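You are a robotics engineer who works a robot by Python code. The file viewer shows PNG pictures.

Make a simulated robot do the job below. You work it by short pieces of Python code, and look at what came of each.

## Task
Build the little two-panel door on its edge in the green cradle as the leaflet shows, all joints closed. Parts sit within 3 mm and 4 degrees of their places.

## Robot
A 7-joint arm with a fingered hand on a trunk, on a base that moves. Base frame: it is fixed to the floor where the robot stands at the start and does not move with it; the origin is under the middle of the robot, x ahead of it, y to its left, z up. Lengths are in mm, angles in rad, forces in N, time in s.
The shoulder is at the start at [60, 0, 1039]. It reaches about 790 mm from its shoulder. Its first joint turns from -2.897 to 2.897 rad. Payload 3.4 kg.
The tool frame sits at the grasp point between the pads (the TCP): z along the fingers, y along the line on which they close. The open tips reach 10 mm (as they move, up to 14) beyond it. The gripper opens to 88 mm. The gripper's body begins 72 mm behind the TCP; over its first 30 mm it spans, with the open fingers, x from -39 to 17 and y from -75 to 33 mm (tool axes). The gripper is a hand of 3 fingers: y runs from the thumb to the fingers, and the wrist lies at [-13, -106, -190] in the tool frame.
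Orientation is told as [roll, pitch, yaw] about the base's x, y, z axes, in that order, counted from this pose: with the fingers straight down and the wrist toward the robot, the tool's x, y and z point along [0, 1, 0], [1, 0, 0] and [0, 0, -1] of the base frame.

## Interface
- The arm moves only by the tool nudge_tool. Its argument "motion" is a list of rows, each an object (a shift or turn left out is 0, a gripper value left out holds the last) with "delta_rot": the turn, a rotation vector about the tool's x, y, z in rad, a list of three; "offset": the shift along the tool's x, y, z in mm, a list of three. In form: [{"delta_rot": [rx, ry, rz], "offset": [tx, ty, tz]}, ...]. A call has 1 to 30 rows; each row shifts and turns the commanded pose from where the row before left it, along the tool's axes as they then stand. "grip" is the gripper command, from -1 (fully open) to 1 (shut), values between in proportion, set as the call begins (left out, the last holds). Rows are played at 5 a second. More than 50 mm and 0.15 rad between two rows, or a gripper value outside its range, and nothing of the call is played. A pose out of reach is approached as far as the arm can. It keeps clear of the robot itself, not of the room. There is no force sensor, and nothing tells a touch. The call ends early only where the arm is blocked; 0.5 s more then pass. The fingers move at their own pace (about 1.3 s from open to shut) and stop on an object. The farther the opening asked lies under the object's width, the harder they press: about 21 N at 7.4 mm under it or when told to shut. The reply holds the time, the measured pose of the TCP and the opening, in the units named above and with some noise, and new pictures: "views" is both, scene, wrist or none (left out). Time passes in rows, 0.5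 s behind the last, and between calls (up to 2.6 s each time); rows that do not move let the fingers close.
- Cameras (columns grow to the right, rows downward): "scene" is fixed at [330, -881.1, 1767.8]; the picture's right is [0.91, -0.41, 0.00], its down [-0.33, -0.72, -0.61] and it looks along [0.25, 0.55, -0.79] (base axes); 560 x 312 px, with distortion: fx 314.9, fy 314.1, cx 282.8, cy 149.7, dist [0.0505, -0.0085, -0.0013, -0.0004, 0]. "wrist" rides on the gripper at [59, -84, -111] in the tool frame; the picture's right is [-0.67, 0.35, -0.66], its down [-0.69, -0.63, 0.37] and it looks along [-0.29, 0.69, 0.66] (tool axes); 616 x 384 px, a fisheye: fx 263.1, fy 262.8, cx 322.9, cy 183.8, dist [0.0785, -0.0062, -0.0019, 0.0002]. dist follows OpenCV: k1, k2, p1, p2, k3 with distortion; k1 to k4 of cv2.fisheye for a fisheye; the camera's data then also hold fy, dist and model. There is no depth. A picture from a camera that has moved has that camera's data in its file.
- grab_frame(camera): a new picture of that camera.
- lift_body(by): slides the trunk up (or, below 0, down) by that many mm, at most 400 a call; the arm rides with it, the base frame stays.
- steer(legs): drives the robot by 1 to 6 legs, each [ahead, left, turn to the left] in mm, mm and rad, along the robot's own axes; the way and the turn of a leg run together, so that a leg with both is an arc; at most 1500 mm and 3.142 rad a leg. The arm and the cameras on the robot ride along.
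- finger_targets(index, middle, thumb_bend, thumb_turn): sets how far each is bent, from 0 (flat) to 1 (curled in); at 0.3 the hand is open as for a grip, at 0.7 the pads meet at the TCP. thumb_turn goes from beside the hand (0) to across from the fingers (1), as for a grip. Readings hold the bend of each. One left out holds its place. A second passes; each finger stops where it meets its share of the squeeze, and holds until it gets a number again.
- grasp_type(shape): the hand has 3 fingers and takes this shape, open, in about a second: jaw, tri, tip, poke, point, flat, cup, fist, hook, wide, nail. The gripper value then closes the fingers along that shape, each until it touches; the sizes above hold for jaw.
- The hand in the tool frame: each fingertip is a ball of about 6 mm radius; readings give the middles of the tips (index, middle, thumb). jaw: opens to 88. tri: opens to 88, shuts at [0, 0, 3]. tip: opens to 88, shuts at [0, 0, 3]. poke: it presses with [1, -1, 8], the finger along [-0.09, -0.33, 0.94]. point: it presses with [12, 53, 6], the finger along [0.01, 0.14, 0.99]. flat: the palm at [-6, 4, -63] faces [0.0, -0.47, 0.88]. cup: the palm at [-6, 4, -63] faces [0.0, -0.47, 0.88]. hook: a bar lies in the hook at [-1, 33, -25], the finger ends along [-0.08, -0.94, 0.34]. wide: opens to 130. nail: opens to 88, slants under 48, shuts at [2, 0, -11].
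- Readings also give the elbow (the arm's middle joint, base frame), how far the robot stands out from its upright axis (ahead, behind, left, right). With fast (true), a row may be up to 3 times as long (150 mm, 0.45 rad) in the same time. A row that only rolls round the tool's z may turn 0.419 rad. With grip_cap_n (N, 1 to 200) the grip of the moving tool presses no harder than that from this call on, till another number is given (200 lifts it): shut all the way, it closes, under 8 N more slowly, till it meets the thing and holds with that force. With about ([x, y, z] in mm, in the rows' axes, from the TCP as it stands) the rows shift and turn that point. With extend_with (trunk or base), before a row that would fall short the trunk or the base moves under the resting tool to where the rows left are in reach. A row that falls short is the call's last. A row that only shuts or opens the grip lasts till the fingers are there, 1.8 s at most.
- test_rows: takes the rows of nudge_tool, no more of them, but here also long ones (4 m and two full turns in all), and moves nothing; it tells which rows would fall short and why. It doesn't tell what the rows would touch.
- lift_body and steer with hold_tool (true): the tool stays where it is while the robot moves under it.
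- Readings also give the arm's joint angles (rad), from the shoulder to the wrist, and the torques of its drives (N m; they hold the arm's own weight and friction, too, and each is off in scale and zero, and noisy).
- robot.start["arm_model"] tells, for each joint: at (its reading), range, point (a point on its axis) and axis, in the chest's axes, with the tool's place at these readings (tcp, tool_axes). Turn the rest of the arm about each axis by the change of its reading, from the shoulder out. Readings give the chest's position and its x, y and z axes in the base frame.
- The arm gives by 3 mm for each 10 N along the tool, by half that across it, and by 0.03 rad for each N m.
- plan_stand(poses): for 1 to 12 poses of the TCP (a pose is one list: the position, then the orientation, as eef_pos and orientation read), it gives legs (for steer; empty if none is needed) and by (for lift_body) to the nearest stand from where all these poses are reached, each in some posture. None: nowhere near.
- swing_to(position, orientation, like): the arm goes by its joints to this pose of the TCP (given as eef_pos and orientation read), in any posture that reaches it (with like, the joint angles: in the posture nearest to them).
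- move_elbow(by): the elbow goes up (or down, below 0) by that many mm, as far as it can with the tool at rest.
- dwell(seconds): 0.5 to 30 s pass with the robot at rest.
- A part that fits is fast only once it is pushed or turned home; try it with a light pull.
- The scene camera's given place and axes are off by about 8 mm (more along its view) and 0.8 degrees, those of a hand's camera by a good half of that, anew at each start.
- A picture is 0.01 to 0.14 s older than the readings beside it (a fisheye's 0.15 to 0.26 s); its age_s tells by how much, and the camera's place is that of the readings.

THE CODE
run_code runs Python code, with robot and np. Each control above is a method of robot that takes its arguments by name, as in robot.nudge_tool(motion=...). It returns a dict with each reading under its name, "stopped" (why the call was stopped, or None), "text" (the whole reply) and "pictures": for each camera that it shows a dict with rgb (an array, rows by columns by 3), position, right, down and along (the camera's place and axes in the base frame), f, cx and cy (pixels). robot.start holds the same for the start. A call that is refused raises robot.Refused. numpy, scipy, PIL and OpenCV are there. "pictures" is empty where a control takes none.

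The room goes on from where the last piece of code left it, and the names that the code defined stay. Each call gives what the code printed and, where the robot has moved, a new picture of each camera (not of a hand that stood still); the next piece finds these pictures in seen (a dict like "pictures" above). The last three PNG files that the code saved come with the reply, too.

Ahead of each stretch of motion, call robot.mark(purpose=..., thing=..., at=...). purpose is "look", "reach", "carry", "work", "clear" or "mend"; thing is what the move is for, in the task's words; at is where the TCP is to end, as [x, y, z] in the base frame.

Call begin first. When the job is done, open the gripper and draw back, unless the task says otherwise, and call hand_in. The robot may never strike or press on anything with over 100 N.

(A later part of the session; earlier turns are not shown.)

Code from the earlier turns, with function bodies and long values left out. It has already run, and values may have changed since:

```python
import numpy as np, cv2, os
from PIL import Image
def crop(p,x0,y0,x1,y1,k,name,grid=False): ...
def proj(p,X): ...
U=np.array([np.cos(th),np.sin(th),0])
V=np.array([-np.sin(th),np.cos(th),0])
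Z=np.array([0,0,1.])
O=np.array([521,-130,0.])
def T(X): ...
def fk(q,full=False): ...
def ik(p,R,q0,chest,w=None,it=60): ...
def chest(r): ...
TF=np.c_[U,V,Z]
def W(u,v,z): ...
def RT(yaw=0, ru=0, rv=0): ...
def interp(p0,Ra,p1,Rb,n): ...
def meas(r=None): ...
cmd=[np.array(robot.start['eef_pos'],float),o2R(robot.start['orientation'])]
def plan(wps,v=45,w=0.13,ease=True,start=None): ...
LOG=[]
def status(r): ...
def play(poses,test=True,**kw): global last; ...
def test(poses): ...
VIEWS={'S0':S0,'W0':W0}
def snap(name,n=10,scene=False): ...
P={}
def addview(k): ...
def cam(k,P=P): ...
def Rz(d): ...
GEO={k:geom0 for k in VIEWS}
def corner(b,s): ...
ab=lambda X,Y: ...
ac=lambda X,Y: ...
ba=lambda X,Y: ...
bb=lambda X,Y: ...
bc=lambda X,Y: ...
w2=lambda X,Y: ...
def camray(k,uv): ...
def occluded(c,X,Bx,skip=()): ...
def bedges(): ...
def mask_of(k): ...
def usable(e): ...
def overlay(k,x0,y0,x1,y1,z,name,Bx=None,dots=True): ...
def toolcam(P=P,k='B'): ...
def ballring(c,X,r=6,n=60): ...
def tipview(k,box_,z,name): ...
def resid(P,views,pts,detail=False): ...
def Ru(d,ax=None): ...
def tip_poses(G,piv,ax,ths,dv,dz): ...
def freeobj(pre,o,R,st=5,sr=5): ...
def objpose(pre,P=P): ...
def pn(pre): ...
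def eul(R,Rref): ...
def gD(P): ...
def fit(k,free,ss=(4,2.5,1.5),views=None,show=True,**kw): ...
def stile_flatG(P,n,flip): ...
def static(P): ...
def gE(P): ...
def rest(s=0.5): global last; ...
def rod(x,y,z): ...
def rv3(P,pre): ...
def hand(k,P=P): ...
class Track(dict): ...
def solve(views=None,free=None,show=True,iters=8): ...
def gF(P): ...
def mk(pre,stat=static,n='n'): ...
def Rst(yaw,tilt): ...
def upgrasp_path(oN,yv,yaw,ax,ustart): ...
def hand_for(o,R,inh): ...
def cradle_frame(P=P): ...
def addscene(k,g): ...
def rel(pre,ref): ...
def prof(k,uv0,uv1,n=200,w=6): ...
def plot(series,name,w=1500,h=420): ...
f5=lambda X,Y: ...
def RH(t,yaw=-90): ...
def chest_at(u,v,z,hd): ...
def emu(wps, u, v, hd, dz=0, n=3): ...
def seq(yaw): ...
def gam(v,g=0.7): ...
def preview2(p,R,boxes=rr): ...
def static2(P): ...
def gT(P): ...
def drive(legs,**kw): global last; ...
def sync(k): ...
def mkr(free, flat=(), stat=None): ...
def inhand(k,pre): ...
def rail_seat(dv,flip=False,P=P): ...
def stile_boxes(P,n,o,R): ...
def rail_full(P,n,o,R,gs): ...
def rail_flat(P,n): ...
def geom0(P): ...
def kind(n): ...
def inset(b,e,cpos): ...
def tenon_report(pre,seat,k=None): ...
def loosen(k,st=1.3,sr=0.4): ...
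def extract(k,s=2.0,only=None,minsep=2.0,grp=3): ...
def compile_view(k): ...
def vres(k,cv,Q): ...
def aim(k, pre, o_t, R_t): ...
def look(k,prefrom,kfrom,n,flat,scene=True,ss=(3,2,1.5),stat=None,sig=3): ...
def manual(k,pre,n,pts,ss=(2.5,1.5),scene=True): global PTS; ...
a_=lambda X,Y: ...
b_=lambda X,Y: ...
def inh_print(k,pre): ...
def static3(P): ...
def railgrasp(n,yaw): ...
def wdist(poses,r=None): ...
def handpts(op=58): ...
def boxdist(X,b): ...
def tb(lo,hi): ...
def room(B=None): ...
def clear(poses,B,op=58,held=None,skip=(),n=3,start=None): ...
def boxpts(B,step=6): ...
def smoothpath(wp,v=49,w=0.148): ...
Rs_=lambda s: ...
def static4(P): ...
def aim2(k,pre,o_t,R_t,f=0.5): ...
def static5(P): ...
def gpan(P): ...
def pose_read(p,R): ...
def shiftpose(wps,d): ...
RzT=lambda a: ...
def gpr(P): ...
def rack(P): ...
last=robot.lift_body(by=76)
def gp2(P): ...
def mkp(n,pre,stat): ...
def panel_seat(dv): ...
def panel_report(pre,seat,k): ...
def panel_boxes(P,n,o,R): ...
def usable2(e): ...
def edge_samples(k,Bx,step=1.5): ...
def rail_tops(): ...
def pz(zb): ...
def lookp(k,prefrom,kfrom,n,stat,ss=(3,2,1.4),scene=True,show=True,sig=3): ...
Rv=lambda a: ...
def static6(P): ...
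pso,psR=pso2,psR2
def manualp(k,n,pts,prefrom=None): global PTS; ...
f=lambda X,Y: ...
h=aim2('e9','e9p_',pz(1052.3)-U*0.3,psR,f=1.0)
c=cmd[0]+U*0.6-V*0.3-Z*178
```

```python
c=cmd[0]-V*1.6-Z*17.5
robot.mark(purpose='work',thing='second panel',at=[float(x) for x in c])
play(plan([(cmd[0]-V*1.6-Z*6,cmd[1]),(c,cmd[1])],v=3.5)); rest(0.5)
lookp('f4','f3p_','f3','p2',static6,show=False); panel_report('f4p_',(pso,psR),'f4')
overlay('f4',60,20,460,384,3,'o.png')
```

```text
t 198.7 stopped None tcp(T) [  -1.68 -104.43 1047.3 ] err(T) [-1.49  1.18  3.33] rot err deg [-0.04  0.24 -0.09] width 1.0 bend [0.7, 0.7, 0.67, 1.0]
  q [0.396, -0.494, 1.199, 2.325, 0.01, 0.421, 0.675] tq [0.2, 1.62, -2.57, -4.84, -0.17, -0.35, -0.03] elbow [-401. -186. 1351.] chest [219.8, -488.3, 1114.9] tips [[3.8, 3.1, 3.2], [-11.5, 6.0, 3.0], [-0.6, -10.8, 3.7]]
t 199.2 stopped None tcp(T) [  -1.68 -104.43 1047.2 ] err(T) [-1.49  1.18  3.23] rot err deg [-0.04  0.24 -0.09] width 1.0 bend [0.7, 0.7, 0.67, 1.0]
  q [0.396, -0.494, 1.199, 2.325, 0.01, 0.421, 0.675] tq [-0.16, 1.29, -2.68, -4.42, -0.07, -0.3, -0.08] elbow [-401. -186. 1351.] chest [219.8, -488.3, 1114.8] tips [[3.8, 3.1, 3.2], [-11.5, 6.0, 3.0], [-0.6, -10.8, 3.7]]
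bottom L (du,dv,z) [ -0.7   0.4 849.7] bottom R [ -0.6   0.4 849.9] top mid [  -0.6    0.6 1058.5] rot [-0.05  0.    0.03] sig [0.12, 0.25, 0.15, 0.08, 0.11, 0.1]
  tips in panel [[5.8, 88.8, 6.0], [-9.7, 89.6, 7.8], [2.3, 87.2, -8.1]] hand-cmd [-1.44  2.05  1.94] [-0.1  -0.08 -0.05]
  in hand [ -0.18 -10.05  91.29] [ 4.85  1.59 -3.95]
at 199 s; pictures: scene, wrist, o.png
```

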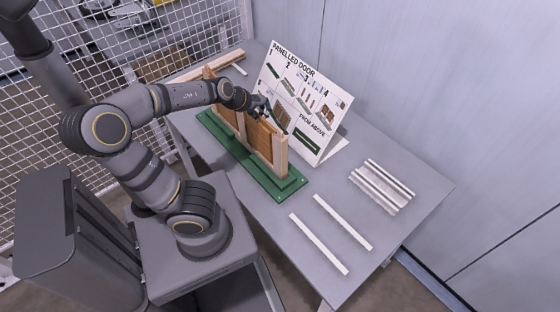

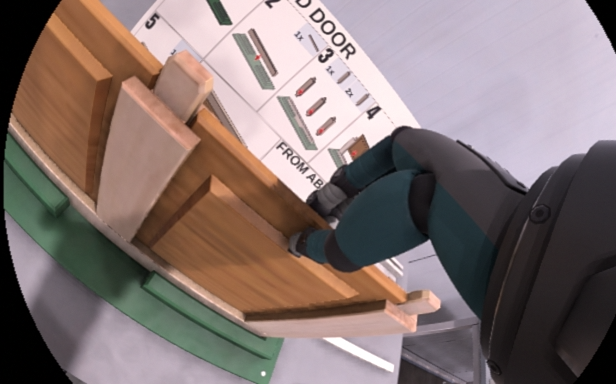

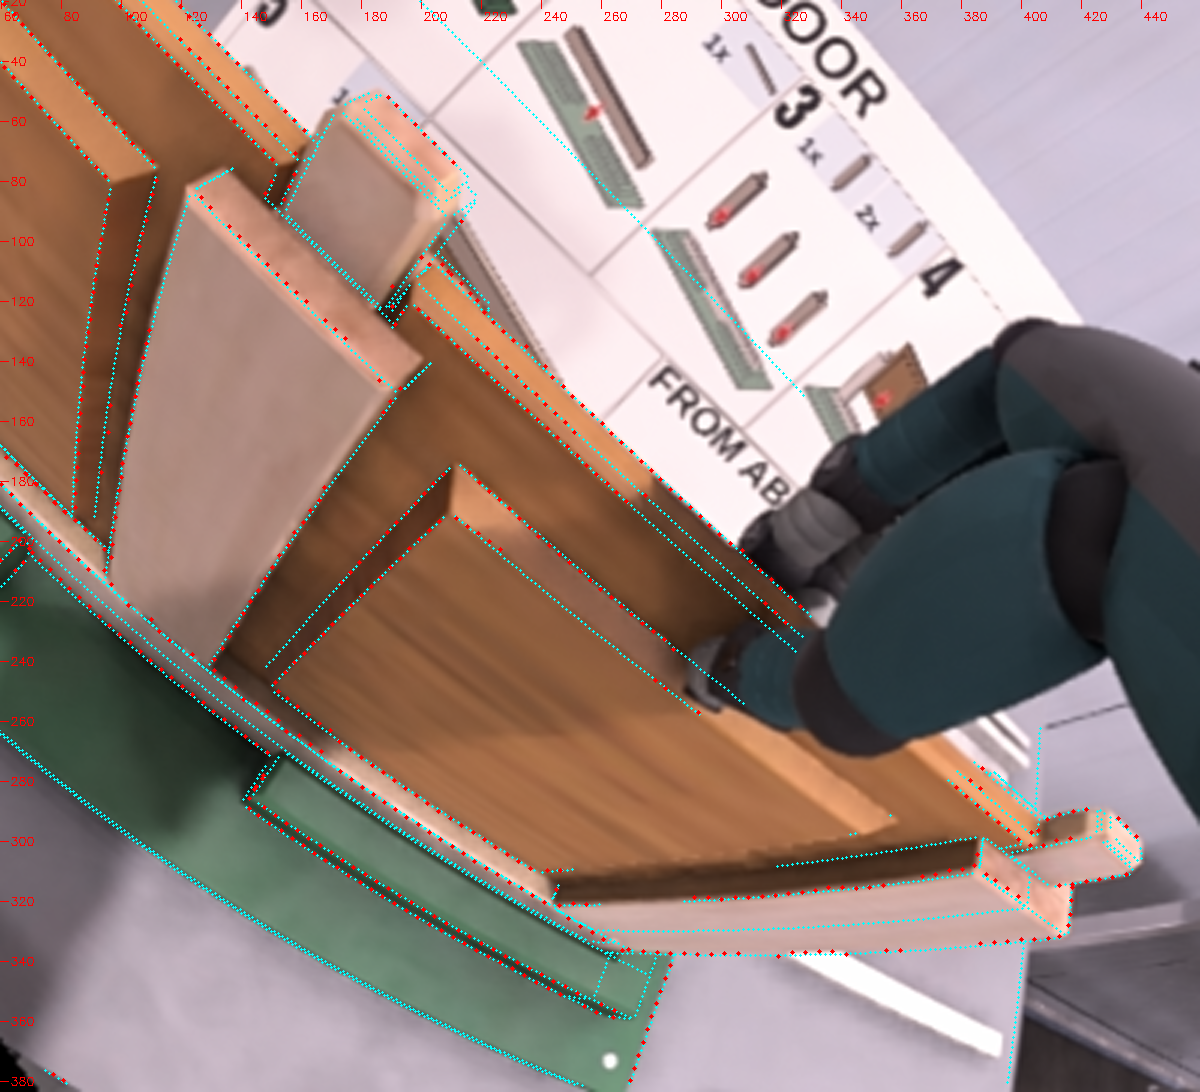

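```python
freeobj('Q2_',pz(849.8)+V*0.4,psR,(1,0.5,0.7),(0.4,0.4,0.3))
def static7(P): return {**static6(P),**panel_boxes(P,'p2',*objpose('Q2_',P))}
for r in LOG:
    if r['t']>62: break
    p,R=meas(r); e=eul(R,RT(-90))
    print(r['t'],T(p)[0].round(1).tolist(),np.round(e,1).tolist(),r['width'],np.round(r['joint angles'],1).tolist())
```

```text
3.1 [-129.7, 49.7, 1030.3] [0.1, 0.0, 55.0] 87.5 [0.2, -0.4, -0.2, 2.3, -0.0, 0.6, -0.0]
5.9 [55.9, 388.2, 914.8] [-5.0, 0.3, 0.3] 70.5 [-0.4, 1.0, 0.8, 1.1, -1.2, 1.8, 2.4]
8.3 [98.5, 377.3, 831.5] [-9.2, 0.0, -0.4] 59.0 [-0.5, 1.3, 0.6, 0.7, -1.2, 1.8, 2.3]
9.7 [99.8, 376.0, 832.7] [-9.2, 0.1, -0.4] 37.6 [-0.5, 1.3, 0.6, 0.7, -1.2, 1.8, 2.3]
12.7 [101.6, 363.8, 839.1] [58.8, -0.2, -0.3] 33.8 [0.4, 1.3, 1.2, 1.3, -0.8, 1.1, 2.0]
13.2 [101.6, 363.7, 839.1] [58.8, -0.2, -0.4] 33.8 [0.4, 1.3, 1.2, 1.3, -0.8, 1.1, 2.0]
14.6 [99.7, 364.7, 837.0] [58.7, -0.1, -0.3] 55.5 [0.4, 1.3, 1.2, 1.3, -0.8, 1.1, 2.0]
15.4 [99.6, 364.6, 837.0] [58.7, -0.1, -0.3] 54.5 [0.4, 1.3, 1.2, 1.3, -0.8, 1.1, 2.0]
18.0 [90.8, 403.0, 855.3] [-7.8, 0.5, -1.9] 51.9 [-0.6, 1.3, 0.7, 0.7, -1.2, 1.9, 2.3]
18.5 [90.7, 403.1, 855.0] [-7.8, 0.5, -1.9] 51.9 [-0.6, 1.3, 0.7, 0.7, -1.2, 1.9, 2.3]
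19.6 [90.1, 398.9, 832.1] [-8.0, 0.5, -1.9] 51.9 [-0.6, 1.3, 0.6, 0.7, -1.2, 1.8, 2.3]
21.1 [89.8, 398.8, 831.8] [-8.0, 0.5, -1.9] 34.8 [-0.6, 1.3, 0.6, 0.7, -1.2, 1.8, 2.3]
21.6 [89.8, 398.8, 831.8] [-8.0, 0.5, -1.9] 34.7 [-0.6, 1.3, 0.6, 0.7, -1.2, 1.8, 2.3]
24.7 [88.5, 366.0, 837.9] [63.1, -0.7, -1.9] 34.1 [0.4, 1.3, 1.2, 1.4, -0.8, 1.0, 2.0]
25.2 [88.2, 365.8, 838.4] [62.9, -0.6, -1.8] 34.1 [0.4, 1.3, 1.2, 1.4, -0.8, 1.0, 2.0]
25.6 [88.1, 365.8, 837.4] [62.9, -0.7, -1.8] 34.1 [0.4, 1.3, 1.2, 1.4, -0.8, 1.0, 2.0]
27.6 [87.0, 345.5, 839.0] [62.9, -0.7, -1.9] 48.9 [0.5, 1.3, 1.2, 1.4, -0.8, 1.1, 2.0]
28.1 [87.1, 345.5, 839.2] [62.9, -0.7, -1.9] 49.2 [0.5, 1.3, 1.2, 1.4, -0.8, 1.1, 2.0]
30.9 [108.5, 363.1, 847.0] [-0.1, 0.3, -1.9] 49.3 [-0.4, 1.2, 0.7, 0.9, -1.2, 1.7, 2.3]
32.8 [108.2, 362.5, 847.0] [-0.1, 0.3, -1.9] 20.4 [-0.4, 1.2, 0.7, 0.8, -1.2, 1.7, 2.3]
33.3 [108.3, 362.5, 847.1] [-0.1, 0.3, -1.9] 20.4 [-0.4, 1.2, 0.7, 0.8, -1.2, 1.7, 2.3]
37.8 [-1.8, -10.2, 898.3] [0.3, 0.1, 89.6] 20.3 [1.4, 1.0, 1.3, 1.8, -1.0, 0.6, -0.1]
38.3 [-0.3, -10.2, 898.2] [0.4, 0.3, 89.6] 20.3 [1.4, 1.0, 1.3, 1.8, -1.0, 0.6, -0.1]
40.2 [0.3, -9.6, 867.9] [0.4, -0.3, 90.0] 20.3 [1.4, 1.1, 1.3, 1.8, -1.1, 0.6, -0.1]
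40.7 [0.2, -9.7, 867.8] [0.4, -0.3, 90.0] 20.3 [1.4, 1.1, 1.3, 1.8, -1.1, 0.6, -0.1]
41.9 [-1.5, -10.6, 849.8] [0.3, -0.4, 90.0] 20.3 [1.4, 1.1, 1.2, 1.8, -1.1, 0.5, -0.1]
42.4 [-1.6, -10.6, 849.8] [0.2, -0.3, 90.0] 20.3 [1.4, 1.1, 1.2, 1.8, -1.1, 0.5, -0.1]
45.2 [0.2, 16.5, 952.0] [0.1, 0.3, 90.0] 57.6 [1.5, 0.9, 1.5, 1.8, -0.9, 0.7, -0.0]
45.7 [0.3, 16.5, 951.8] [0.1, 0.3, 90.0] 57.6 [1.5, 0.9, 1.5, 1.8, -0.9, 0.7, -0.0]
47.7 [-15.2, -200.0, 952.1] [0.1, 0.1, 90.6] 57.6 [1.5, 0.9, 1.5, 1.8, -0.9, 0.7, -0.0]
48.2 [-15.3, -199.7, 952.2] [0.0, 0.1, 90.6] 57.6 [1.5, 0.9, 1.5, 1.8, -0.9, 0.7, -0.0]
50.9 [-53.8, -593.4, 951.4] [0.0, 0.1, 90.6] 57.6 [1.5, 0.9, 1.5, 1.8, -0.9, 0.7, -0.0]
51.4 [-53.7, -593.2, 951.5] [0.0, 0.1, 90.6] 57.6 [1.5, 0.9, 1.5, 1.8, -0.9, 0.7, -0.0]
54.7 [-12.8, -535.9, 866.5] [0.3, 0.2, 179.6] 57.6 [0.8, 1.5, 1.5, 0.9, -0.8, 1.6, -1.7]
55.2 [-12.7, -536.0, 866.6] [0.3, 0.2, 179.5] 57.6 [0.8, 1.5, 1.5, 0.9, -0.8, 1.6, -1.7]
56.6 [-16.8, -536.9, 828.0] [0.3, 0.2, 179.5] 57.6 [0.8, 1.5, 1.5, 1.0, -0.8, 1.6, -1.7]
58.0 [-16.6, -536.5, 828.6] [0.2, -0.0, 179.5] 36.1 [0.8, 1.5, 1.5, 1.0, -0.8, 1.6, -1.7]
58.5 [-16.5, -536.1, 828.6] [0.2, -0.0, 179.5] 33.7 [0.8, 1.5, 1.5, 1.0, -0.8, 1.6, -1.7]
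at 199 s; pictures: none, as the robot has not moved
```

```python
def armclear(q,ch,B):
    pts=ch[0]+fk(q,True)[2]@ch[1].T; best=(1e9,'')
    for a,b,rad in ((pts[1],pts[3],65),(pts[3],pts[5],55),(pts[5],pts[6],48)):
        X=a+np.outer(np.linspace(0,1,25),b-a)
        for nm,bx in B.items():
            d=boxdist(X,bx).min()-rad
            if d<best[0]: best=(round(d),nm)
    return best
def simfull(wps,q,ch,B,n=6):
    pp,RR=fk(q); p0=ch[0]+ch[1]@pp; Ra=ch[1]@RR
    for p1,Rb in wps:
        worst=0; cl=(1e9,'')
        for p,R in interp(p0,Ra,p1,Rb,n):
            q,e=ik(p,R,q,ch); worst=max(worst,e); cl=min(cl,armclear(q,ch,B))
        pw=ch[0]+fk(q,True)[2]@ch[1].T
        print('q',q,'err %.1f'%worst,'elbow',T(pw[3])[0].round(),'wrist',T(pw[5])[0].round(),cl)
        p0,Ra=p1,Rb
    return q
cp,cR=chest(last); hd=np.degrees(np.arctan2(cR[:,0]@V,cR[:,0]@U)); print(T(cp),hd)
st=W(-420,330,cp[2]); ch3=(st,RzT(-hd)@cR)
def back(p,R): return (cp+RzT(hd)@(p-st),RzT(hd)@R)
ug=85.
Gf=(W(ug,466.7+0.1,832.6),RT(-90+P['fyaw'],-8))
hi=(W(ug,466.8,1115),Gf[1]); rd=back(*hi); print(T(rd[0]),eul(rd[1],RT(0)))
Bd=room(static7(P)); Bd['fence']=tb((-1000,690,0),(400,700,2000))
wp=[(cmd[0]+Z*50,cmd[1]),(W(50,-160,1118),RT(-35,-3,-3)),rd]
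pa=smoothpath(wp,v=45,w=0.14); clear(pa,Bd,op=33); test(pa)
q=simfull(pa[2::3]+[pa[-1]],np.array(last['joint angles']),(cp,cR),Bd)
print('--')
piv=W(ug,466.7-P['sW']/2,810.6); axf=TF@Rz(P['fyaw'])@np.array([1.,0,0])
tp=tip_poses(Gf,piv,axf,[20,40,60,71],[0]*4,[0]*4); print(T(tp[-1][0]))
wd=(tp[-1][0]-V*19+Z*3.5,tp[-1][1])
oN=W(106.5,430.3,810.6+P['sW']/2); up=upgrasp_path(oN,V,P['fyaw'],axf,ug-106.5)
car=[(up[-1][0]+Z*150,up[-1][1]),(W(80,330,1150),RT(-70)),(W(20,120,1150),RT(-20)),(W(-3,-8,1120),RT(0)),(W(-3,-8,1085),RT(0))]
q=simfull([(Gf[0]+Z*30,Gf[1]),Gf]+tp+[wd]+up+car,q,ch3,Bd)
```

```text
[[-389.66 -259.36 1114.8 ]] -15.87028971059896
[[ 133.5  -265.87 1115.  ]] [  -7.38   -5.6  -105.91]
16 max step 34.6 0.135
7 h:p2a | 12 h:p2a | 33 h:p2 | 42 h:p2 | 48 h:p2 | 54 h:p2 | 60 h:p2 | 65 h:r2tA | 69 h:r2tA | 76 h:r2tA | 85 h:r2tA | 97 h:r2tA | 108 h:r2tA | 119 h:r2 | 126 h:r2 | 130 h:r2
16 rows: every row is in reach
fingertips at the last pose, as now bent (base frame): [[728.0, -352.0, 1112.0], [713.0, -354.0, 1113.0], [723.0, -337.0, 1110.0]]
q [ 0.39 -0.53  1.08  2.16  0.02  0.66  0.68] err 0.0 elbow [-404. -179. 1348.] wrist [-107. -104. 1290.] (96, 'p2')
q [ 0.84 -0.58  1.35  1.96 -0.01  0.86  0.95] err 0.0 elbow [-361. -139. 1337.] wrist [ -53. -100. 1300.] (137, 'r2eA')
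q [ 1.24 -0.72  1.57  1.73  0.06  1.1   1.17] err 0.0 elbow [-307. -103. 1311.] wrist [   5.  -95. 1299.] (136, 'r2eA')
q [ 1.62 -0.89  1.7   1.43  0.15  1.38  1.36] err 0.0 elbow [-233.  -92. 1275.] wrist [  78. -106. 1294.] (137, 'r2eA')
q [ 1.98 -1.05  1.77  1.04  0.24  1.71  1.56] err 0.0 elbow [-160. -120. 1239.] wrist [ 148. -131. 1289.] (144, 'r2eA')
q [ 2.03 -1.07  1.78  0.98  0.25  1.77  1.6 ] err 0.0 elbow [-150. -127. 1234.] wrist [ 158. -136. 1288.] (137, 'r2eA')
--
[[ 84.85 430.68 839.25]]
q [ 2.01 -1.45  2.01  1.17  0.46  1.36  1.86] err 0.1 elbow [-221.  553. 1133.] wrist [  73.  598. 1036.] (37, 'fence')
q [ 2.06 -1.47  2.11  1.13  0.4   1.32  1.93] err 0.1 elbow [-212.  547. 1125.] wrist [  73.  598. 1006.] (37, 'fence')
q [ 2.11 -1.22  2.2   1.43  0.56  1.05  1.69] err 0.0 elbow [-207.  532. 1186.] wrist [  73.  522. 1047.] (49, 'fence')
q [ 2.31 -1.01  2.35  1.6   0.76  0.89  1.35] err 0.0 elbow [-183.  486. 1233.] wrist [  72.  437. 1059.] (99, 'fence')
q [ 2.63 -0.93  2.56  1.66  1.    0.89  0.96] err 0.0 elbow [-152.  424. 1247.] wrist [  72.  352. 1042.] (98, 'r1')
q [ 2.74 -1.    2.57  1.64  1.2   1.03  0.75] err 0.1 elbow [-136.  406. 1232.] wrist [  72.  310. 1020.] (60, 'r1')
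q [ 2.77 -1.    2.55  1.63  1.19  1.06  0.72] err 0.0 elbow [-134.  397. 1233.] wrist [  72.  291. 1023.] (43, 'r1')
q [ 2.5  -0.98  2.39  1.62  0.99  0.95  1.03] err 0.0 elbow [-160.  449. 1239.] wrist [  81.  362. 1060.] (54, 'r1')
q [ 2.24 -1.12  2.19  1.51  0.74  1.    1.41] err 0.0 elbow [-186.  503. 1210.] wrist [  89.  447. 1073.] (119, 'f')
q [ 2.12 -1.4   2.06  1.24  0.53  1.2   1.74] err 0.0 elbow [-198.  536. 1144.] wrist [  95.  536. 1036.] (89, 'fence')
q [ 2.06 -1.14  1.89  1.25  0.41  1.42  1.61] err 0.0 elbow [-216.  527. 1213.] wrist [  95.  536. 1186.] (88, 'fence')
q [ 1.88 -0.71  1.61  1.53  0.15  1.23  1.07] err 0.0 elbow [-274.  481. 1312.] wrist [  32.  425. 1340.] (100, 'fence')
q [ 1.33 -0.06  0.71  1.85  0.3   0.73 -0.42] err 0.1 elbow [-335.  326. 1377.] wrist [ -84.  144. 1340.] (162, 'r1eB')
q [ 1.43  0.4   0.62  1.46  0.32  0.95 -1.03] err 0.0 elbow [-321.  206. 1344.] wrist [-109.  -21. 1310.] (141, 'r3eA')
q [ 1.44  0.43  0.62  1.54  0.33  0.85 -1.08] err 0.0 elbow [-321.  199. 1340.] wrist [-109.  -21. 1275.] (109, 'r3eA')
at 199 s; pictures: scene, wrist
```

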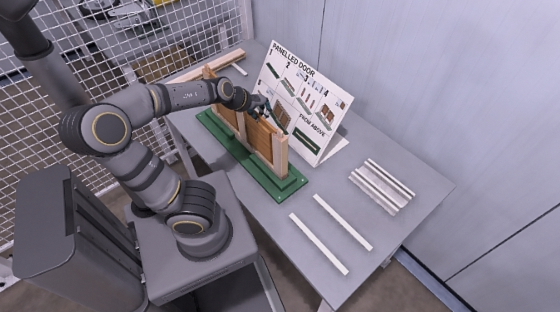

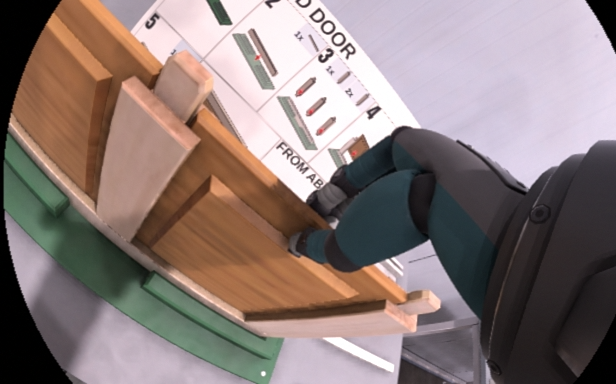

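```python
def warp_v(k,vf,us,zs):
    c=cam(k); UU,ZZ=np.meshgrid(us,zs); X=O+np.c_[UU.ravel(),np.full(UU.size,vf),ZZ.ravel()]@TF.T
    X[:,2]=ZZ.ravel(); uv=proj(c,X).astype(np.float32).reshape(*UU.shape,2)
    im=cv2.remap(VIEWS[k]['rgb'].astype(np.float32),uv[...,0],uv[...,1],cv2.INTER_LINEAR)
    m=cv2.remap((mask_of(k)==0).astype(np.float32),uv[...,0],uv[...,1],cv2.INTER_NEAREST)
    return im,m
us=np.arange(-300,400,2.); zs=np.arange(1300,700,-2.)
res=[]
for vf in range(600,800,5):
    row=[]
    for ka,kb in (('b5','Sb5'),('b5','c4'),('b3','Sb3')):
        a,ma=warp_v(ka,vf,us,zs); b,mb=warp_v(kb,vf,us,zs); a=a.mean(2); b=b.mean(2)
        a=cv2.GaussianBlur(a,(0,0),1.5)-cv2.GaussianBlur(a,(0,0),6); b=cv2.GaussianBlur(b,(0,0),1.5)-cv2.GaussianBlur(b,(0,0),6)
        m=cv2.erode((ma*mb).astype(np.uint8),np.ones((9,9)))>0; m[zs<830]=False
        a=np.clip(a,-15,15); b=np.clip(b,-15,15)
        row.append(round(float((a[m]*b[m]).sum()/np.sqrt((a[m]**2).sum()*(b[m]**2).sum())),2))
    res.append((vf,*row))
print(res)
best=max(res,key=lambda r:sum(r[1:]))[0]
Image.fromarray(np.hstack([np.clip(warp_v(k,best,us,zs)[0],0,255).astype(np.uint8) for k in ('b5','Sb5','c4')])).save('a.png')
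```

```text
[(600, 0.0, 0.04, 0.17), (605, 0.08, 0.04, 0.19), (610, 0.15, 0.04, 0.18), (615, 0.2, 0.04, 0.13), (620, 0.19, 0.04, 0.05), (625, 0.12, 0.05, -0.03), (630, 0.04, 0.06, -0.07), (635, -0.01, 0.07, -0.05), (640, -0.02, 0.09, 0.01), (645, 0.01, 0.1, 0.06), (650, 0.0, 0.12, 0.09), (655, -0.02, 0.14, 0.11), (660, -0.04, 0.16, 0.14), (665, -0.03, 0.17, 0.2), (670, 0.03, 0.17, 0.29), (675, 0.15, 0.18, 0.43), (680, 0.26, 0.17, 0.52), (685, 0.28, 0.17, 0.49), (690, 0.18, 0.17, 0.36), (695, 0.07, 0.16, 0.21), (700, 0.03, 0.16, 0.11), (705, 0.02, 0.16, 0.06), (710, 0.0, 0.16, 0.03), (715, -0.04, 0.15, 0.03), (720, -0.08, 0.14, 0.02), (725, -0.11, 0.13, 0.0), (730, -0.13, 0.12, -0.01), (735, -0.12, 0.11, -0.01), (740, -0.07, 0.11, 0.01), (745, 0.0, 0.1, 0.05), (750, 0.06, 0.09, 0.08), (755, 0.1, 0.09, 0.13), (760, 0.12, 0.09, 0.17), (765, 0.13, 0.09, 0.21), (770, 0.1, 0.09, 0.22), (775, 0.06, 0.09, 0.19), (780, 0.03, 0.08, 0.15), (785, 0.04, 0.08, 0.11), (790, 0.05, 0.07, 0.08), (795, 0.06, 0.06, 0.06)]
at 199 s; pictures: a.png
```

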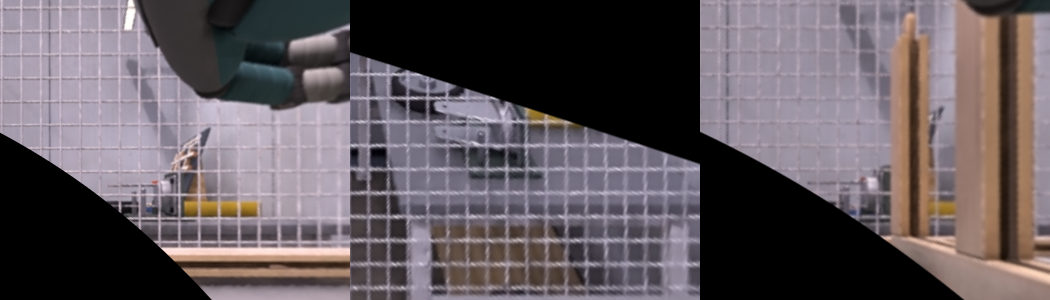

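```python
st=W(-425,335,cp[2]); ch3=(st,RzT(-hd)@cR); Bd['fence']=tb((-1000,675,0),(400,700,2000))
lean=-9.3
Gf=(W(ug,466.7+0.3,831.8),RT(-90+P['fyaw'],lean))
hi=(W(ug,462,1105),RT(-90+P['fyaw'],-4)); rd=back(*hi); print(T(rd[0]))
tp=tip_poses(Gf,piv,axf,[20,40,60,72.3],[0]*4,[0]*4); print(T(tp[-1][0]))
wd=(tp[-1][0]-V*19+Z*3.5,tp[-1][1])
q0=np.array(last['joint angles']); lift=(cmd[0]+Z*60,cmd[1]); qa,e=ik(*lift,q0,(cp,cR))
for seed in ([-0.2,0.7,0.6,1.1,-1.0,1.8,1.9],[-0.5,0.6,0.0,1.1,-0.6,1.7,1.8]):
    qb,e=ik(*hi,seed,ch3); print('qb',qb,e)
    ps=[];cl=[]
    for s in np.linspace(0,1,11)[1:]:
        qq=qa+(qb-qa)*s; p,R=fk(qq); ps.append((cp+cR@p,cR@R)); cl.append(armclear(qq,(cp,cR),Bd)[0])
    print([T(p)[0].round().astype(int).tolist() for p,R in ps],cl); clear(ps,Bd,op=33,start=lift)
    q=simfull([(Gf[0]+Z*30,Gf[1]),Gf]+tp+[wd]+up+car,qb,ch3,Bd)
```

```text
[[ 135.63 -276.67 1105.  ]]
[[ 84.85 430.85 838.88]]
qb [-0.21  0.73  0.55  1.04 -0.93  1.91  2.19] 0.055189097530159166
[[6, -99, 1120], [16, -101, 1134], [30, -110, 1146], [48, -125, 1152], [67, -145, 1153], [86, -168, 1150], [104, -195, 1142], [119, -223, 1130], [130, -251, 1118], [136, -277, 1105]] [154, 168, 176, 181, 182, 182, 180, 176, 172, 159]
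43 h:p2 | 58 h:p2 | 73 h:p2 | 86 h:p2 | 97 h:p2 | 101 h:r2eA | 107 h:r2eA | 114 h:r2tA | 123 h:r2 | 129 h:r2
q [-0.29  1.16  0.44  1.14 -1.04  1.58  2.54] err 0.1 elbow [-128.  422. 1190.] wrist [  73.  602. 1032.] (18, 'fence')
q [-0.31  1.24  0.43  1.09 -1.05  1.55  2.56] err 0.0 elbow [-124.  426. 1170.] wrist [  73.  602. 1002.] (18, 'fence')
q [-0.04  1.04  0.55  1.4  -0.97  1.23  2.52] err 0.0 elbow [-125.  362. 1221.] wrist [  73.  527. 1045.] (29, 'fence')
q [ 0.26  0.97  0.68  1.58 -0.85  0.94  2.34] err 0.0 elbow [-136.  296. 1240.] wrist [  72.  442. 1059.] (98, 'f')
q [ 0.58  1.07  0.84  1.63 -0.71  0.78  2.05] err 0.0 elbow [-150.  225. 1219.] wrist [  72.  357. 1043.] (56, 'r1tB')
q [ 0.75  1.22  0.94  1.61 -0.63  0.76  1.84] err 0.0 elbow [-161.  183. 1185.] wrist [  72.  310. 1019.] (5, 'r1')
q [ 0.8   1.22  0.95  1.61 -0.63  0.79  1.79] err 0.0 elbow [-168.  175. 1186.] wrist [  72.  291. 1023.] (-6, 'r1')
q [ 0.54  1.03  0.81  1.6  -0.74  0.85  2.08] err 0.0 elbow [-149.  236. 1230.] wrist [  81.  362. 1060.] (6, 'r1tB')
q [ 0.22  0.97  0.65  1.48 -0.89  1.07  2.33] err 0.0 elbow [-135.  306. 1240.] wrist [  89.  447. 1073.] (82, 'r1tB')
q [-0.12  1.12  0.48  1.23 -1.04  1.4   2.48] err 0.0 elbow [-120.  380. 1201.] wrist [  95.  536. 1036.] (84, 'fence')
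q [-0.07  0.83  0.57  1.24 -0.94  1.62  2.3 ] err 0.0 elbow [-154.  368. 1270.] wrist [  95.  536. 1186.] (84, 'fence')
q [ 0.33  0.29  0.67  1.51 -0.83  1.44  1.67] err 0.0 elbow [-263.  323. 1357.] wrist [  32.  425. 1340.] (101, 'fence')
q [ 0.82 -0.02  0.22  1.82  0.23  0.73 -0.38] err 0.1 elbow [-340.  320. 1376.] wrist [ -84.  144. 1340.] (162, 'r1eB')
q [ 1.04  0.38  0.12  1.42  0.56  1.01 -1.16] err 0.0 elbow [-296.  227. 1345.] wrist [-109.  -21. 1310.] (141, 'r3eA')
q [ 1.05  0.4   0.13  1.5   0.59  0.92 -1.22] err 0.1 elbow [-294.  222. 1342.] wrist [-109.  -21. 1275.] (109, 'r3eA')
qb [-0.54  0.67 -0.05  1.04 -0.6   1.78  2.05] 0.05063908688618898
[[10, -101, 1128], [23, -106, 1147], [40, -120, 1157], [59, -139, 1160], [78, -161, 1155], [96, -186, 1144], [111, -212, 1131], [122, -237, 1119], [130, -259, 1109], [136, -277, 1105]] [160, 172, 178, 181, 180, 177, 175, 172, 169, 162]
45 h:p2 | 67 h:p2 | 86 h:p2 | 99 h:p2 | 102 h:r2eA | 104 h:r2eA | 109 h:r2eA | 115 h:r2tA | 121 h:r2 | 128 h:r2
q [-0.58  1.11 -0.06  1.14 -0.62  1.42  2.39] err 0.0 elbow [-155.  470. 1200.] wrist [  73.  602. 1032.] (18, 'fence')
q [-0.58  1.19 -0.06  1.09 -0.62  1.39  2.41] err 0.0 elbow [-150.  473. 1179.] wrist [  73.  602. 1002.] (18, 'fence')
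q [-0.39  0.95  0.04  1.4  -0.52  1.05  2.31] err 0.0 elbow [-150.  424. 1238.] wrist [  73.  527. 1045.] (29, 'fence')
q [-0.09  0.84  0.19  1.58 -0.35  0.79  2.06] err 0.0 elbow [-149.  362. 1264.] wrist [  72.  442. 1059.] (98, 'f')
q [ 0.28  0.89  0.43  1.63 -0.14  0.67  1.68] err 0.0 elbow [-147.  287. 1255.] wrist [  72.  357. 1043.] (82, 'r1')
q [ 0.5   1.01  0.57  1.61 -0.04  0.68  1.46] err 0.0 elbow [-148.  238. 1229.] wrist [  72.  310. 1019.] (29, 'r1')
q [ 0.54  1.    0.57  1.61 -0.05  0.7   1.42] err 0.0 elbow [-153.  229. 1231.] wrist [  72.  291. 1023.] (14, 'r1')
q [ 0.22  0.85  0.37  1.6  -0.2   0.73  1.75] err 0.0 elbow [-149.  300. 1262.] wrist [  81.  362. 1060.] (27, 'r1')
q [-0.14  0.85  0.15  1.48 -0.42  0.91  2.09] err 0.0 elbow [-148.  370. 1261.] wrist [  89.  447. 1073.] (108, 'r1')
q [-0.42  1.06 -0.01  1.23 -0.61  1.22  2.31] err 0.0 elbow [-141.  434. 1213.] wrist [  95.  536. 1036.] (84, 'fence')
q [-0.41  0.75  0.    1.24 -0.59  1.47  2.15] err 0.0 elbow [-178.  417. 1281.] wrist [  95.  536. 1186.] (84, 'fence')
q [-0.24  0.24 -0.01  1.51 -0.65  1.35  1.58] err 0.0 elbow [-272.  357. 1360.] wrist [  32.  425. 1340.] (101, 'fence')
q [ 0.11 -0.02 -0.48  1.82  0.21  0.72 -0.36] err 0.1 elbow [-342.  317. 1376.] wrist [ -84.  144. 1340.] (162, 'r1eB')
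q [ 0.52  0.43 -0.58  1.42  0.87  1.13 -1.31] err 0.0 elbow [-257.  253. 1340.] wrist [-109.  -21. 1310.] (141, 'r3eA')
q [ 0.52  0.45 -0.56  1.5   0.91  1.05 -1.39] err 0.1 elbow [-252.  250. 1337.] wrist [-109.  -21. 1275.] (109, 'r3eA')
at 199 s; pictures: none, as the robot has not moved
```

```python
ra=[r for r in LOG if abs(r['t']-21.6)<0.05][0]; rb=[r for r in LOG if abs(r['t']-25.2)<0.05][0]
q=np.array(ra['joint angles'])
for p,R in interp(*meas(ra),*meas(rb),12): q,e=ik(p,R,q,chest(ra))
print('pred',q,'real',rb['joint angles'])
ra=[r for r in LOG if abs(r['t']-33.3)<0.05][0]; rb=[r for r in LOG if abs(r['t']-38.3)<0.05][0]
q=np.array(ra['joint angles'])
for p,R in interp(*meas(ra),*meas(rb),12): q,e=ik(p,R,q,chest(ra))
print('pred',q,'real',rb['joint angles'])
st=W(-420,345,cp[2]); ch3=(st,RzT(-hd)@cR); ug=95.
Gf=(W(ug,466.7+0.3,831.8),RT(-90+P['fyaw'],lean)); piv=W(ug,466.7-P['sW']/2,810.6)
hi=(W(ug,462,1105),RT(-90+P['fyaw'],-4)); rd=back(*hi); print(T(rd[0]))
tp=tip_poses(Gf,piv,axf,[36,72.3],[0]*4,[0]*4); wd=(tp[-1][0]-V*19+Z*3.5,tp[-1][1]); up=upgrasp_path(oN,V,P['fyaw'],axf,ug-106.5)
for seed in ([-0.7,0.7,-0.5,1.1,-0.3,1.7,1.9],[-0.9,0.8,-0.9,1.1,0.0,1.7,1.8]):
    qb,e=ik(*hi,seed,ch3); print('qb',qb,e)
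    ps=[];cl=[]
    for s in np.linspace(0,1,7)[1:]:
        qq=qa+(qb-qa)*s; p,R=fk(qq); ps.append((cp+cR@p,cR@R)); cl.append(armclear(qq,(cp,cR),Bd)[0])
    print([T(p)[0].round().astype(int).tolist() for p,R in ps],cl)
    q=simfull([Gf]+tp+[wd]+up[::2]+car,qb,ch3,Bd)
```

```text
pred [ 0.44  1.25  1.17  1.43 -0.73  1.02  1.98] real [0.449, 1.283, 1.201, 1.417, -0.78, 1.044, 2.002]
pred [ 1.42  1.01  1.34  1.8  -0.98  0.62 -0.1 ] real [1.422, 1.031, 1.346, 1.796, -1.021, 0.627, -0.075]
[[ 137.71 -287.65 1105.  ]]
qb [-0.77  0.71 -0.5   1.05 -0.35  1.7   1.91] 0.021298544199334468
[[23, -109, 1146], [56, -139, 1158], [88, -181, 1143], [113, -226, 1117], [129, -266, 1099], [138, -288, 1105]] [168, 174, 170, 165, 165, 160]
q [-0.76  1.24 -0.42  1.1  -0.29  1.3   2.25] err 0.1 elbow [-164.  512. 1171.] wrist [  83.  602. 1002.] (18, 'fence')
q [-0.4   0.86 -0.19  1.54 -0.04  0.8   1.87] err 0.0 elbow [-154.  424. 1259.] wrist [  82.  460. 1058.] (39, 'fence')
q [0.28 0.94 0.26 1.58 0.37 0.73 1.17] err 0.0 elbow [-136.  290. 1243.] wrist [  82.  310. 1019.] (43, 'r1')
q [0.32 0.93 0.25 1.57 0.36 0.76 1.14] err 0.0 elbow [-139.  282. 1244.] wrist [  82.  291. 1023.] (29, 'r1')
q [-0.01  0.82  0.04  1.59  0.17  0.73  1.48] err 0.0 elbow [-146.  349. 1268.] wrist [  87.  362. 1060.] (41, 'r1')
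q [-0.65  1.07 -0.38  1.29 -0.28  1.11  2.14] err 0.0 elbow [-157.  482. 1213.] wrist [  95.  536. 1036.] (84, 'fence')
q [-0.68  0.76 -0.43  1.3  -0.32  1.37  2.  ] err 0.0 elbow [-193.  461. 1282.] wrist [  95.  536. 1186.] (84, 'fence')
q [-0.64  0.23 -0.51  1.55 -0.54  1.29  1.49] err 0.0 elbow [-277.  385. 1361.] wrist [  32.  425. 1340.] (101, 'fence')
q [-0.52 -0.04 -1.13  1.81  0.19  0.73 -0.37] err 0.1 elbow [-339.  321. 1376.] wrist [ -84.  144. 1340.] (162, 'r1eB')
q [ 0.31  0.56 -0.96  1.39  1.1   1.27 -1.41] err 0.1 elbow [-219.  271. 1325.] wrist [-109.  -21. 1310.] (141, 'r3eA')
q [ 0.31  0.59 -0.93  1.47  1.14  1.2  -1.49] err 0.1 elbow [-214.  270. 1321.] wrist [-109.  -21. 1275.] (109, 'r3eA')
qb [-0.96  0.83 -0.91  1.05 -0.08  1.67  1.76] 0.00553243749285945
[[27, -115, 1146], [63, -152, 1148], [95, -199, 1120], [116, -247, 1088], [129, -283, 1078], [138, -288, 1105]] [163, 162, 153, 150, 157, 152]
q [-0.93  1.34 -0.74  1.1   0.05  1.28  2.08] err 0.1 elbow [-185.  538. 1150.] wrist [  83.  602. 1002.] (18, 'fence')
q [-0.63  0.93 -0.51  1.54  0.32  0.82  1.64] err 0.0 elbow [-167.  465. 1247.] wrist [  82.  460. 1058.] (39, 'fence')
q [ 0.01  0.92 -0.09  1.58  0.74  0.83  0.95] err 0.0 elbow [-131.  339. 1246.] wrist [  82.  310. 1019.] (54, 'r1')
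q [ 0.05  0.91 -0.1   1.57  0.73  0.86  0.92] err 0.0 elbow [-132.  331. 1247.] wrist [  82.  291. 1023.] (39, 'r1')
q [-0.26  0.84 -0.29  1.59  0.52  0.79  1.26] err 0.0 elbow [-148.  392. 1264.] wrist [  87.  362. 1060.] (50, 'r1')
q [-0.84  1.17 -0.7   1.29  0.06  1.09  1.95] err 0.0 elbow [-175.  516. 1192.] wrist [  95.  536. 1036.] (84, 'fence')
q [-0.9   0.88 -0.82  1.3  -0.03  1.34  1.83] err 0.0 elbow [-205.  498. 1263.] wrist [  95.  536. 1186.] (84, 'fence')
q [-1.02  0.33 -1.    1.55 -0.36  1.23  1.38] err 0.0 elbow [-280.  418. 1355.] wrist [  32.  425. 1340.] (101, 'fence')
q [-1.11 -0.57 -1.35  1.81 -0.72  0.85  0.26] err 0.1 elbow [-389.  210. 1338.] wrist [ -84.  144. 1340.] (162, 'r1eB')
q [-1.32 -1.01 -1.55  1.39 -0.75  1.1  -0.44] err 0.0 elbow [-381.  124. 1255.] wrist [-109.  -21. 1310.] (141, 'r3eA')
q [-1.3  -1.05 -1.58  1.47 -0.79  1.01 -0.44] err 0.1 elbow [-387.  119. 1245.] wrist [-109.  -21. 1275.] (109, 'r3eA')
at 199 s; pictures: none, as the robot has not moved
```

```python
qb,e=ik(*hi,[-0.7,0.7,-0.5,1.1,-0.3,1.7,1.9],ch3)
robot.mark(purpose='clear',thing='second panel',at=[float(x) for x in lift[0]])
play([(cmd[0].copy(),cmd[1].copy())],grip=0.25)
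if last['width']>25:
    play(plan([lift],v=30))
    robot.mark(purpose='reach',thing='top stile',at=[float(x) for x in Gf[0]])
    pr=pose_read(*rd)
    last=robot.swing_to(position=pr[:3],orientation=pr[3:],like=[float(x) for x in qb]); LOG.append(last)
    cmd[0],cmd[1]=rd[0].copy(),rd[1].copy(); status(last); print(last['stands out'])
```

```text
t 200.6 stopped None tcp(T) [   0.38 -105.24 1045.  ] err(T) [0.56 0.37 1.03] rot err deg [-0.04  0.24 -0.09] width 31.1 bend [0.55, 0.55, 0.56, 1.0]
  q [0.401, -0.492, 1.203, 2.328, 0.01, 0.415, 0.675] tq [-0.22, 1.19, -2.65, -4.59, -0.07, -0.37, -0.07] elbow [-401. -186. 1351.] chest [219.8, -488.4, 1114.8] tips [[4.9, 22.4, 4.0], [-10.3, 21.3, 2.4], [-1.4, -23.1, 2.9]]
t 202.1 stopped None tcp(T) [   0.17 -106.32 1103.9 ] err(T) [ 0.35 -0.72 -0.07] rot err deg [-0.04  0.24 -0.09] width 31.5 bend [0.55, 0.55, 0.56, 1.0]
  q [0.244, -0.511, 0.983, 2.215, 0.03, 0.604, 0.578] tq [-0.31, 0.27, -2.57, -4.69, -0.03, -0.34, -0.09] elbow [-411. -199. 1353.] chest [219.9, -488.4, 1114.8] tips [[4.9, 22.4, 4.0], [-10.3, 21.3, 2.4], [0.1, -24.1, 3.5]]
t 204.6 stopped None tcp(T) [ 137.72 -286.88 1106.  ] err(T) [0.01 0.77 1.  ] rot err deg [-0.1   0.11  0.02] width 31.5 bend [0.55, 0.55, 0.56, 1.0]
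  q [-0.766, 0.716, -0.501, 1.04, -0.351, 1.703, 1.906] tq [-0.58, -10.5, -2.3, -4.97, -0.51, 0.21, -0.1] elbow [-153. -202. 1295.] chest [221.6, -488.5, 1113.5] tips [[4.9, 22.4, 4.0], [-10.3, 21.3, 2.4], [0.1, -24.1, 3.5]]
[592.0, 265.0, 294.0, 275.0]
at 205 s; pictures: scene, wrist
```

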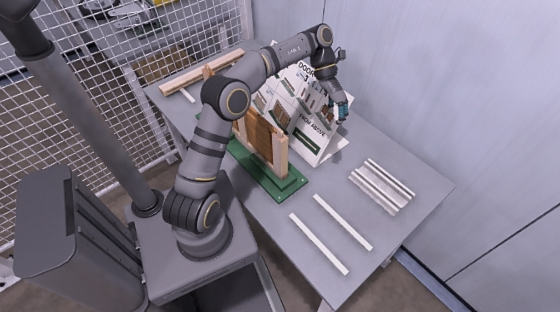

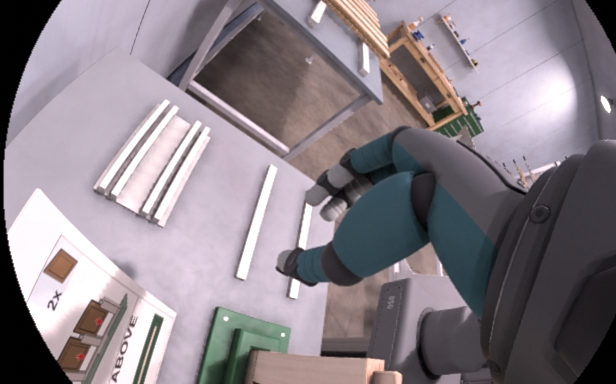

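```python
cp,cR=chest(last); h0=np.arctan2(cR[1,0],cR[0,0]); th=np.arctan2(U[1],U[0])-h0
d=(st-cp); d[2]=0; d1=(RzT(-np.degrees(h0))@d*0.45)[:2]
Vm=np.array([[np.sin(th)/th,-(1-np.cos(th))/th],[(1-np.cos(th))/th,np.sin(th)/th]]); tw=np.linalg.solve(Vm,d1); print(d1,tw,th)
robot.mark(purpose='reach',thing='top stile',at=[float(x) for x in hi[0]])
drive([[float(tw[0]),float(tw[1]),float(th)]])
cp,cR=chest(last); h0=np.arctan2(cR[1,0],cR[0,0]); d=(st-cp); d[2]=0; d2=RzT(-np.degrees(h0))@d; print(d2,np.degrees(np.arctan2(U[1],U[0])-h0))
if not last['stopped'] and abs(d2[0])<70:
    drive([[float(d2[0]),float(d2[1]),0.0]]); print(last['stands out'])
```

```text
[-88.31 257.96] [-52.02 268.54] 0.2769888086953298
t 206.9 stopped None tcp(T) [ 111.51  137.63 1104.8 ] err(T) [-0.21  0.74  1.  ] rot err deg [-0.13  0.07  0.02] width 31.5 bend [0.55, 0.55, 0.56, 1.0]
  q [-0.766, 0.717, -0.499, 1.04, -0.353, 1.703, 1.906] tq [-0.11, -10.64, -2.14, -4.8, -0.47, 0.13, -0.06] elbow [-191.  141. 1292.] chest [130.5, -227.1, 1114.2] tips [[4.9, 22.4, 4.0], [-10.3, 21.3, 2.4], [0.1, -24.1, 3.5]]
  base [128.9, -226.8, 0.288] T [-402.06   16.4  1114.2 ] [0.9583, 0.2857, 0.0001]
[-16.22 328.69   0.  ] -0.30100825461407066
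t 209.3 stopped None tcp(T) [  90.69  466.91 1105.2 ] err(T) [-0.21  0.74  1.  ] rot err deg [-0.13  0.07  0.02] width 31.5 bend [0.55, 0.55, 0.56, 1.0]
  q [-0.766, 0.717, -0.499, 1.04, -0.353, 1.703, 1.906] tq [-0.22, -10.57, -2.07, -4.82, -0.46, 0.14, -0.06] elbow [-213.  468. 1289.] chest [19.6, 80.0, 1113.7] tips [[4.9, 22.4, 4.0], [-10.3, 21.3, 2.4], [0.1, -24.1, 3.5]]
  base [18.9, 75.9, 0.298] T [-422.31  342.29 1113.7 ] [0.9561, 0.2932, 0.0001]
[592.0, 273.0, 295.0, 276.0]
at 209 s; pictures: scene, wrist
```

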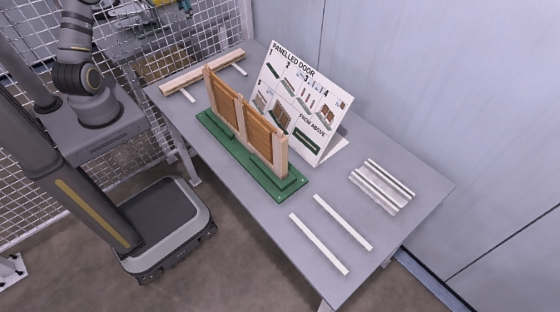

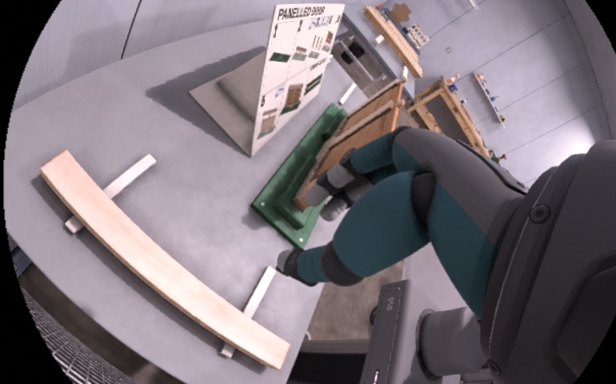

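```python
rest(); snap('f5',scene=True); addview('f5'); loosen('f5',2,0.4); GEO['f5']=static7; addscene('Sf5',static7)
fit('f5',pn('f5_'),views=['f5'],ss=(4,2.5,1.5),minsep=1.5)
p,R=hand('f5'); print((p-cmd[0])@TF,eul(R,cmd[1]))
crop(255*(np.clip(VIEWS['f5']['rgb'],0,255)/255)**0.8,280,60,430,220,7,'a.png',20)
crop(VIEWS['Sf5'],185,50,315,205,7,'b.png',20)
pre=(Gf[0]+Z*38,Gf[1]); pa=plan([pre],v=40); test(pa+[Gf]); 
Bd.pop('f',None); q=simfull([pre,Gf]+tp+[wd],np.array(last['joint angles']),chest(last),{k:v for k,v in Bd.items() if k[0]!='f' or k=='fence'})
```

```text
t 209.8 stopped None tcp(T) [  90.74  466.38 1105.3 ] err(T) [-0.16  0.2   1.1 ] rot err deg [-0.12 -0.04  0.14] width 31.5 bend [0.55, 0.55, 0.56, 1.0]
  q [-0.766, 0.717, -0.499, 1.04, -0.353, 1.702, 1.906] tq [-0.14, -10.97, -2.1, -4.7, -0.46, 0.16, -0.06] elbow [-213.  465. 1291.] chest [19.7, 79.6, 1113.7] tips [[4.9, 22.4, 4.0], [-10.3, 21.3, 2.4], [0.1, -24.1, 3.5]]
cost 100.5 n 495: f5_tx -0.75±0.41; f5_ty 0.25±0.25; f5_tz -1.11±0.25; f5_rx -0.00±0.04; f5_ry -0.12±0.06; f5_rz -0.11±0.03
[-1.88  0.78  0.13] [-0.17 -0.08  0.01]
9 rows: every row is in reach
fingertips at the last pose, as now bent (base frame): [[491.0, 324.0, 832.0], [476.0, 321.0, 833.0], [473.0, 367.0, 826.0]]
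q [-0.76  1.15 -0.44  1.13 -0.3   1.35  2.21] err 0.0 elbow [-173.  508. 1193.] wrist [  83.  602. 1040.] (18, 'fence')
q [-0.75  1.25 -0.42  1.07 -0.29  1.32  2.24] err 0.1 elbow [-166.  510. 1167.] wrist [  83.  602. 1002.] (18, 'fence')
q [-0.39  0.87 -0.2   1.52 -0.03  0.81  1.87] err 0.0 elbow [-156.  423. 1257.] wrist [  82.  460. 1058.] (39, 'fence')
q [0.28 0.94 0.25 1.57 0.38 0.74 1.17] err 0.0 elbow [-138.  290. 1241.] wrist [  82.  310. 1019.] (43, 'r1')
q [0.32 0.93 0.24 1.56 0.37 0.77 1.14] err 0.0 elbow [-140.  282. 1243.] wrist [  82.  291. 1023.] (29, 'r1')
at 210 s; pictures: scene, wrist, a.png, b.png
```

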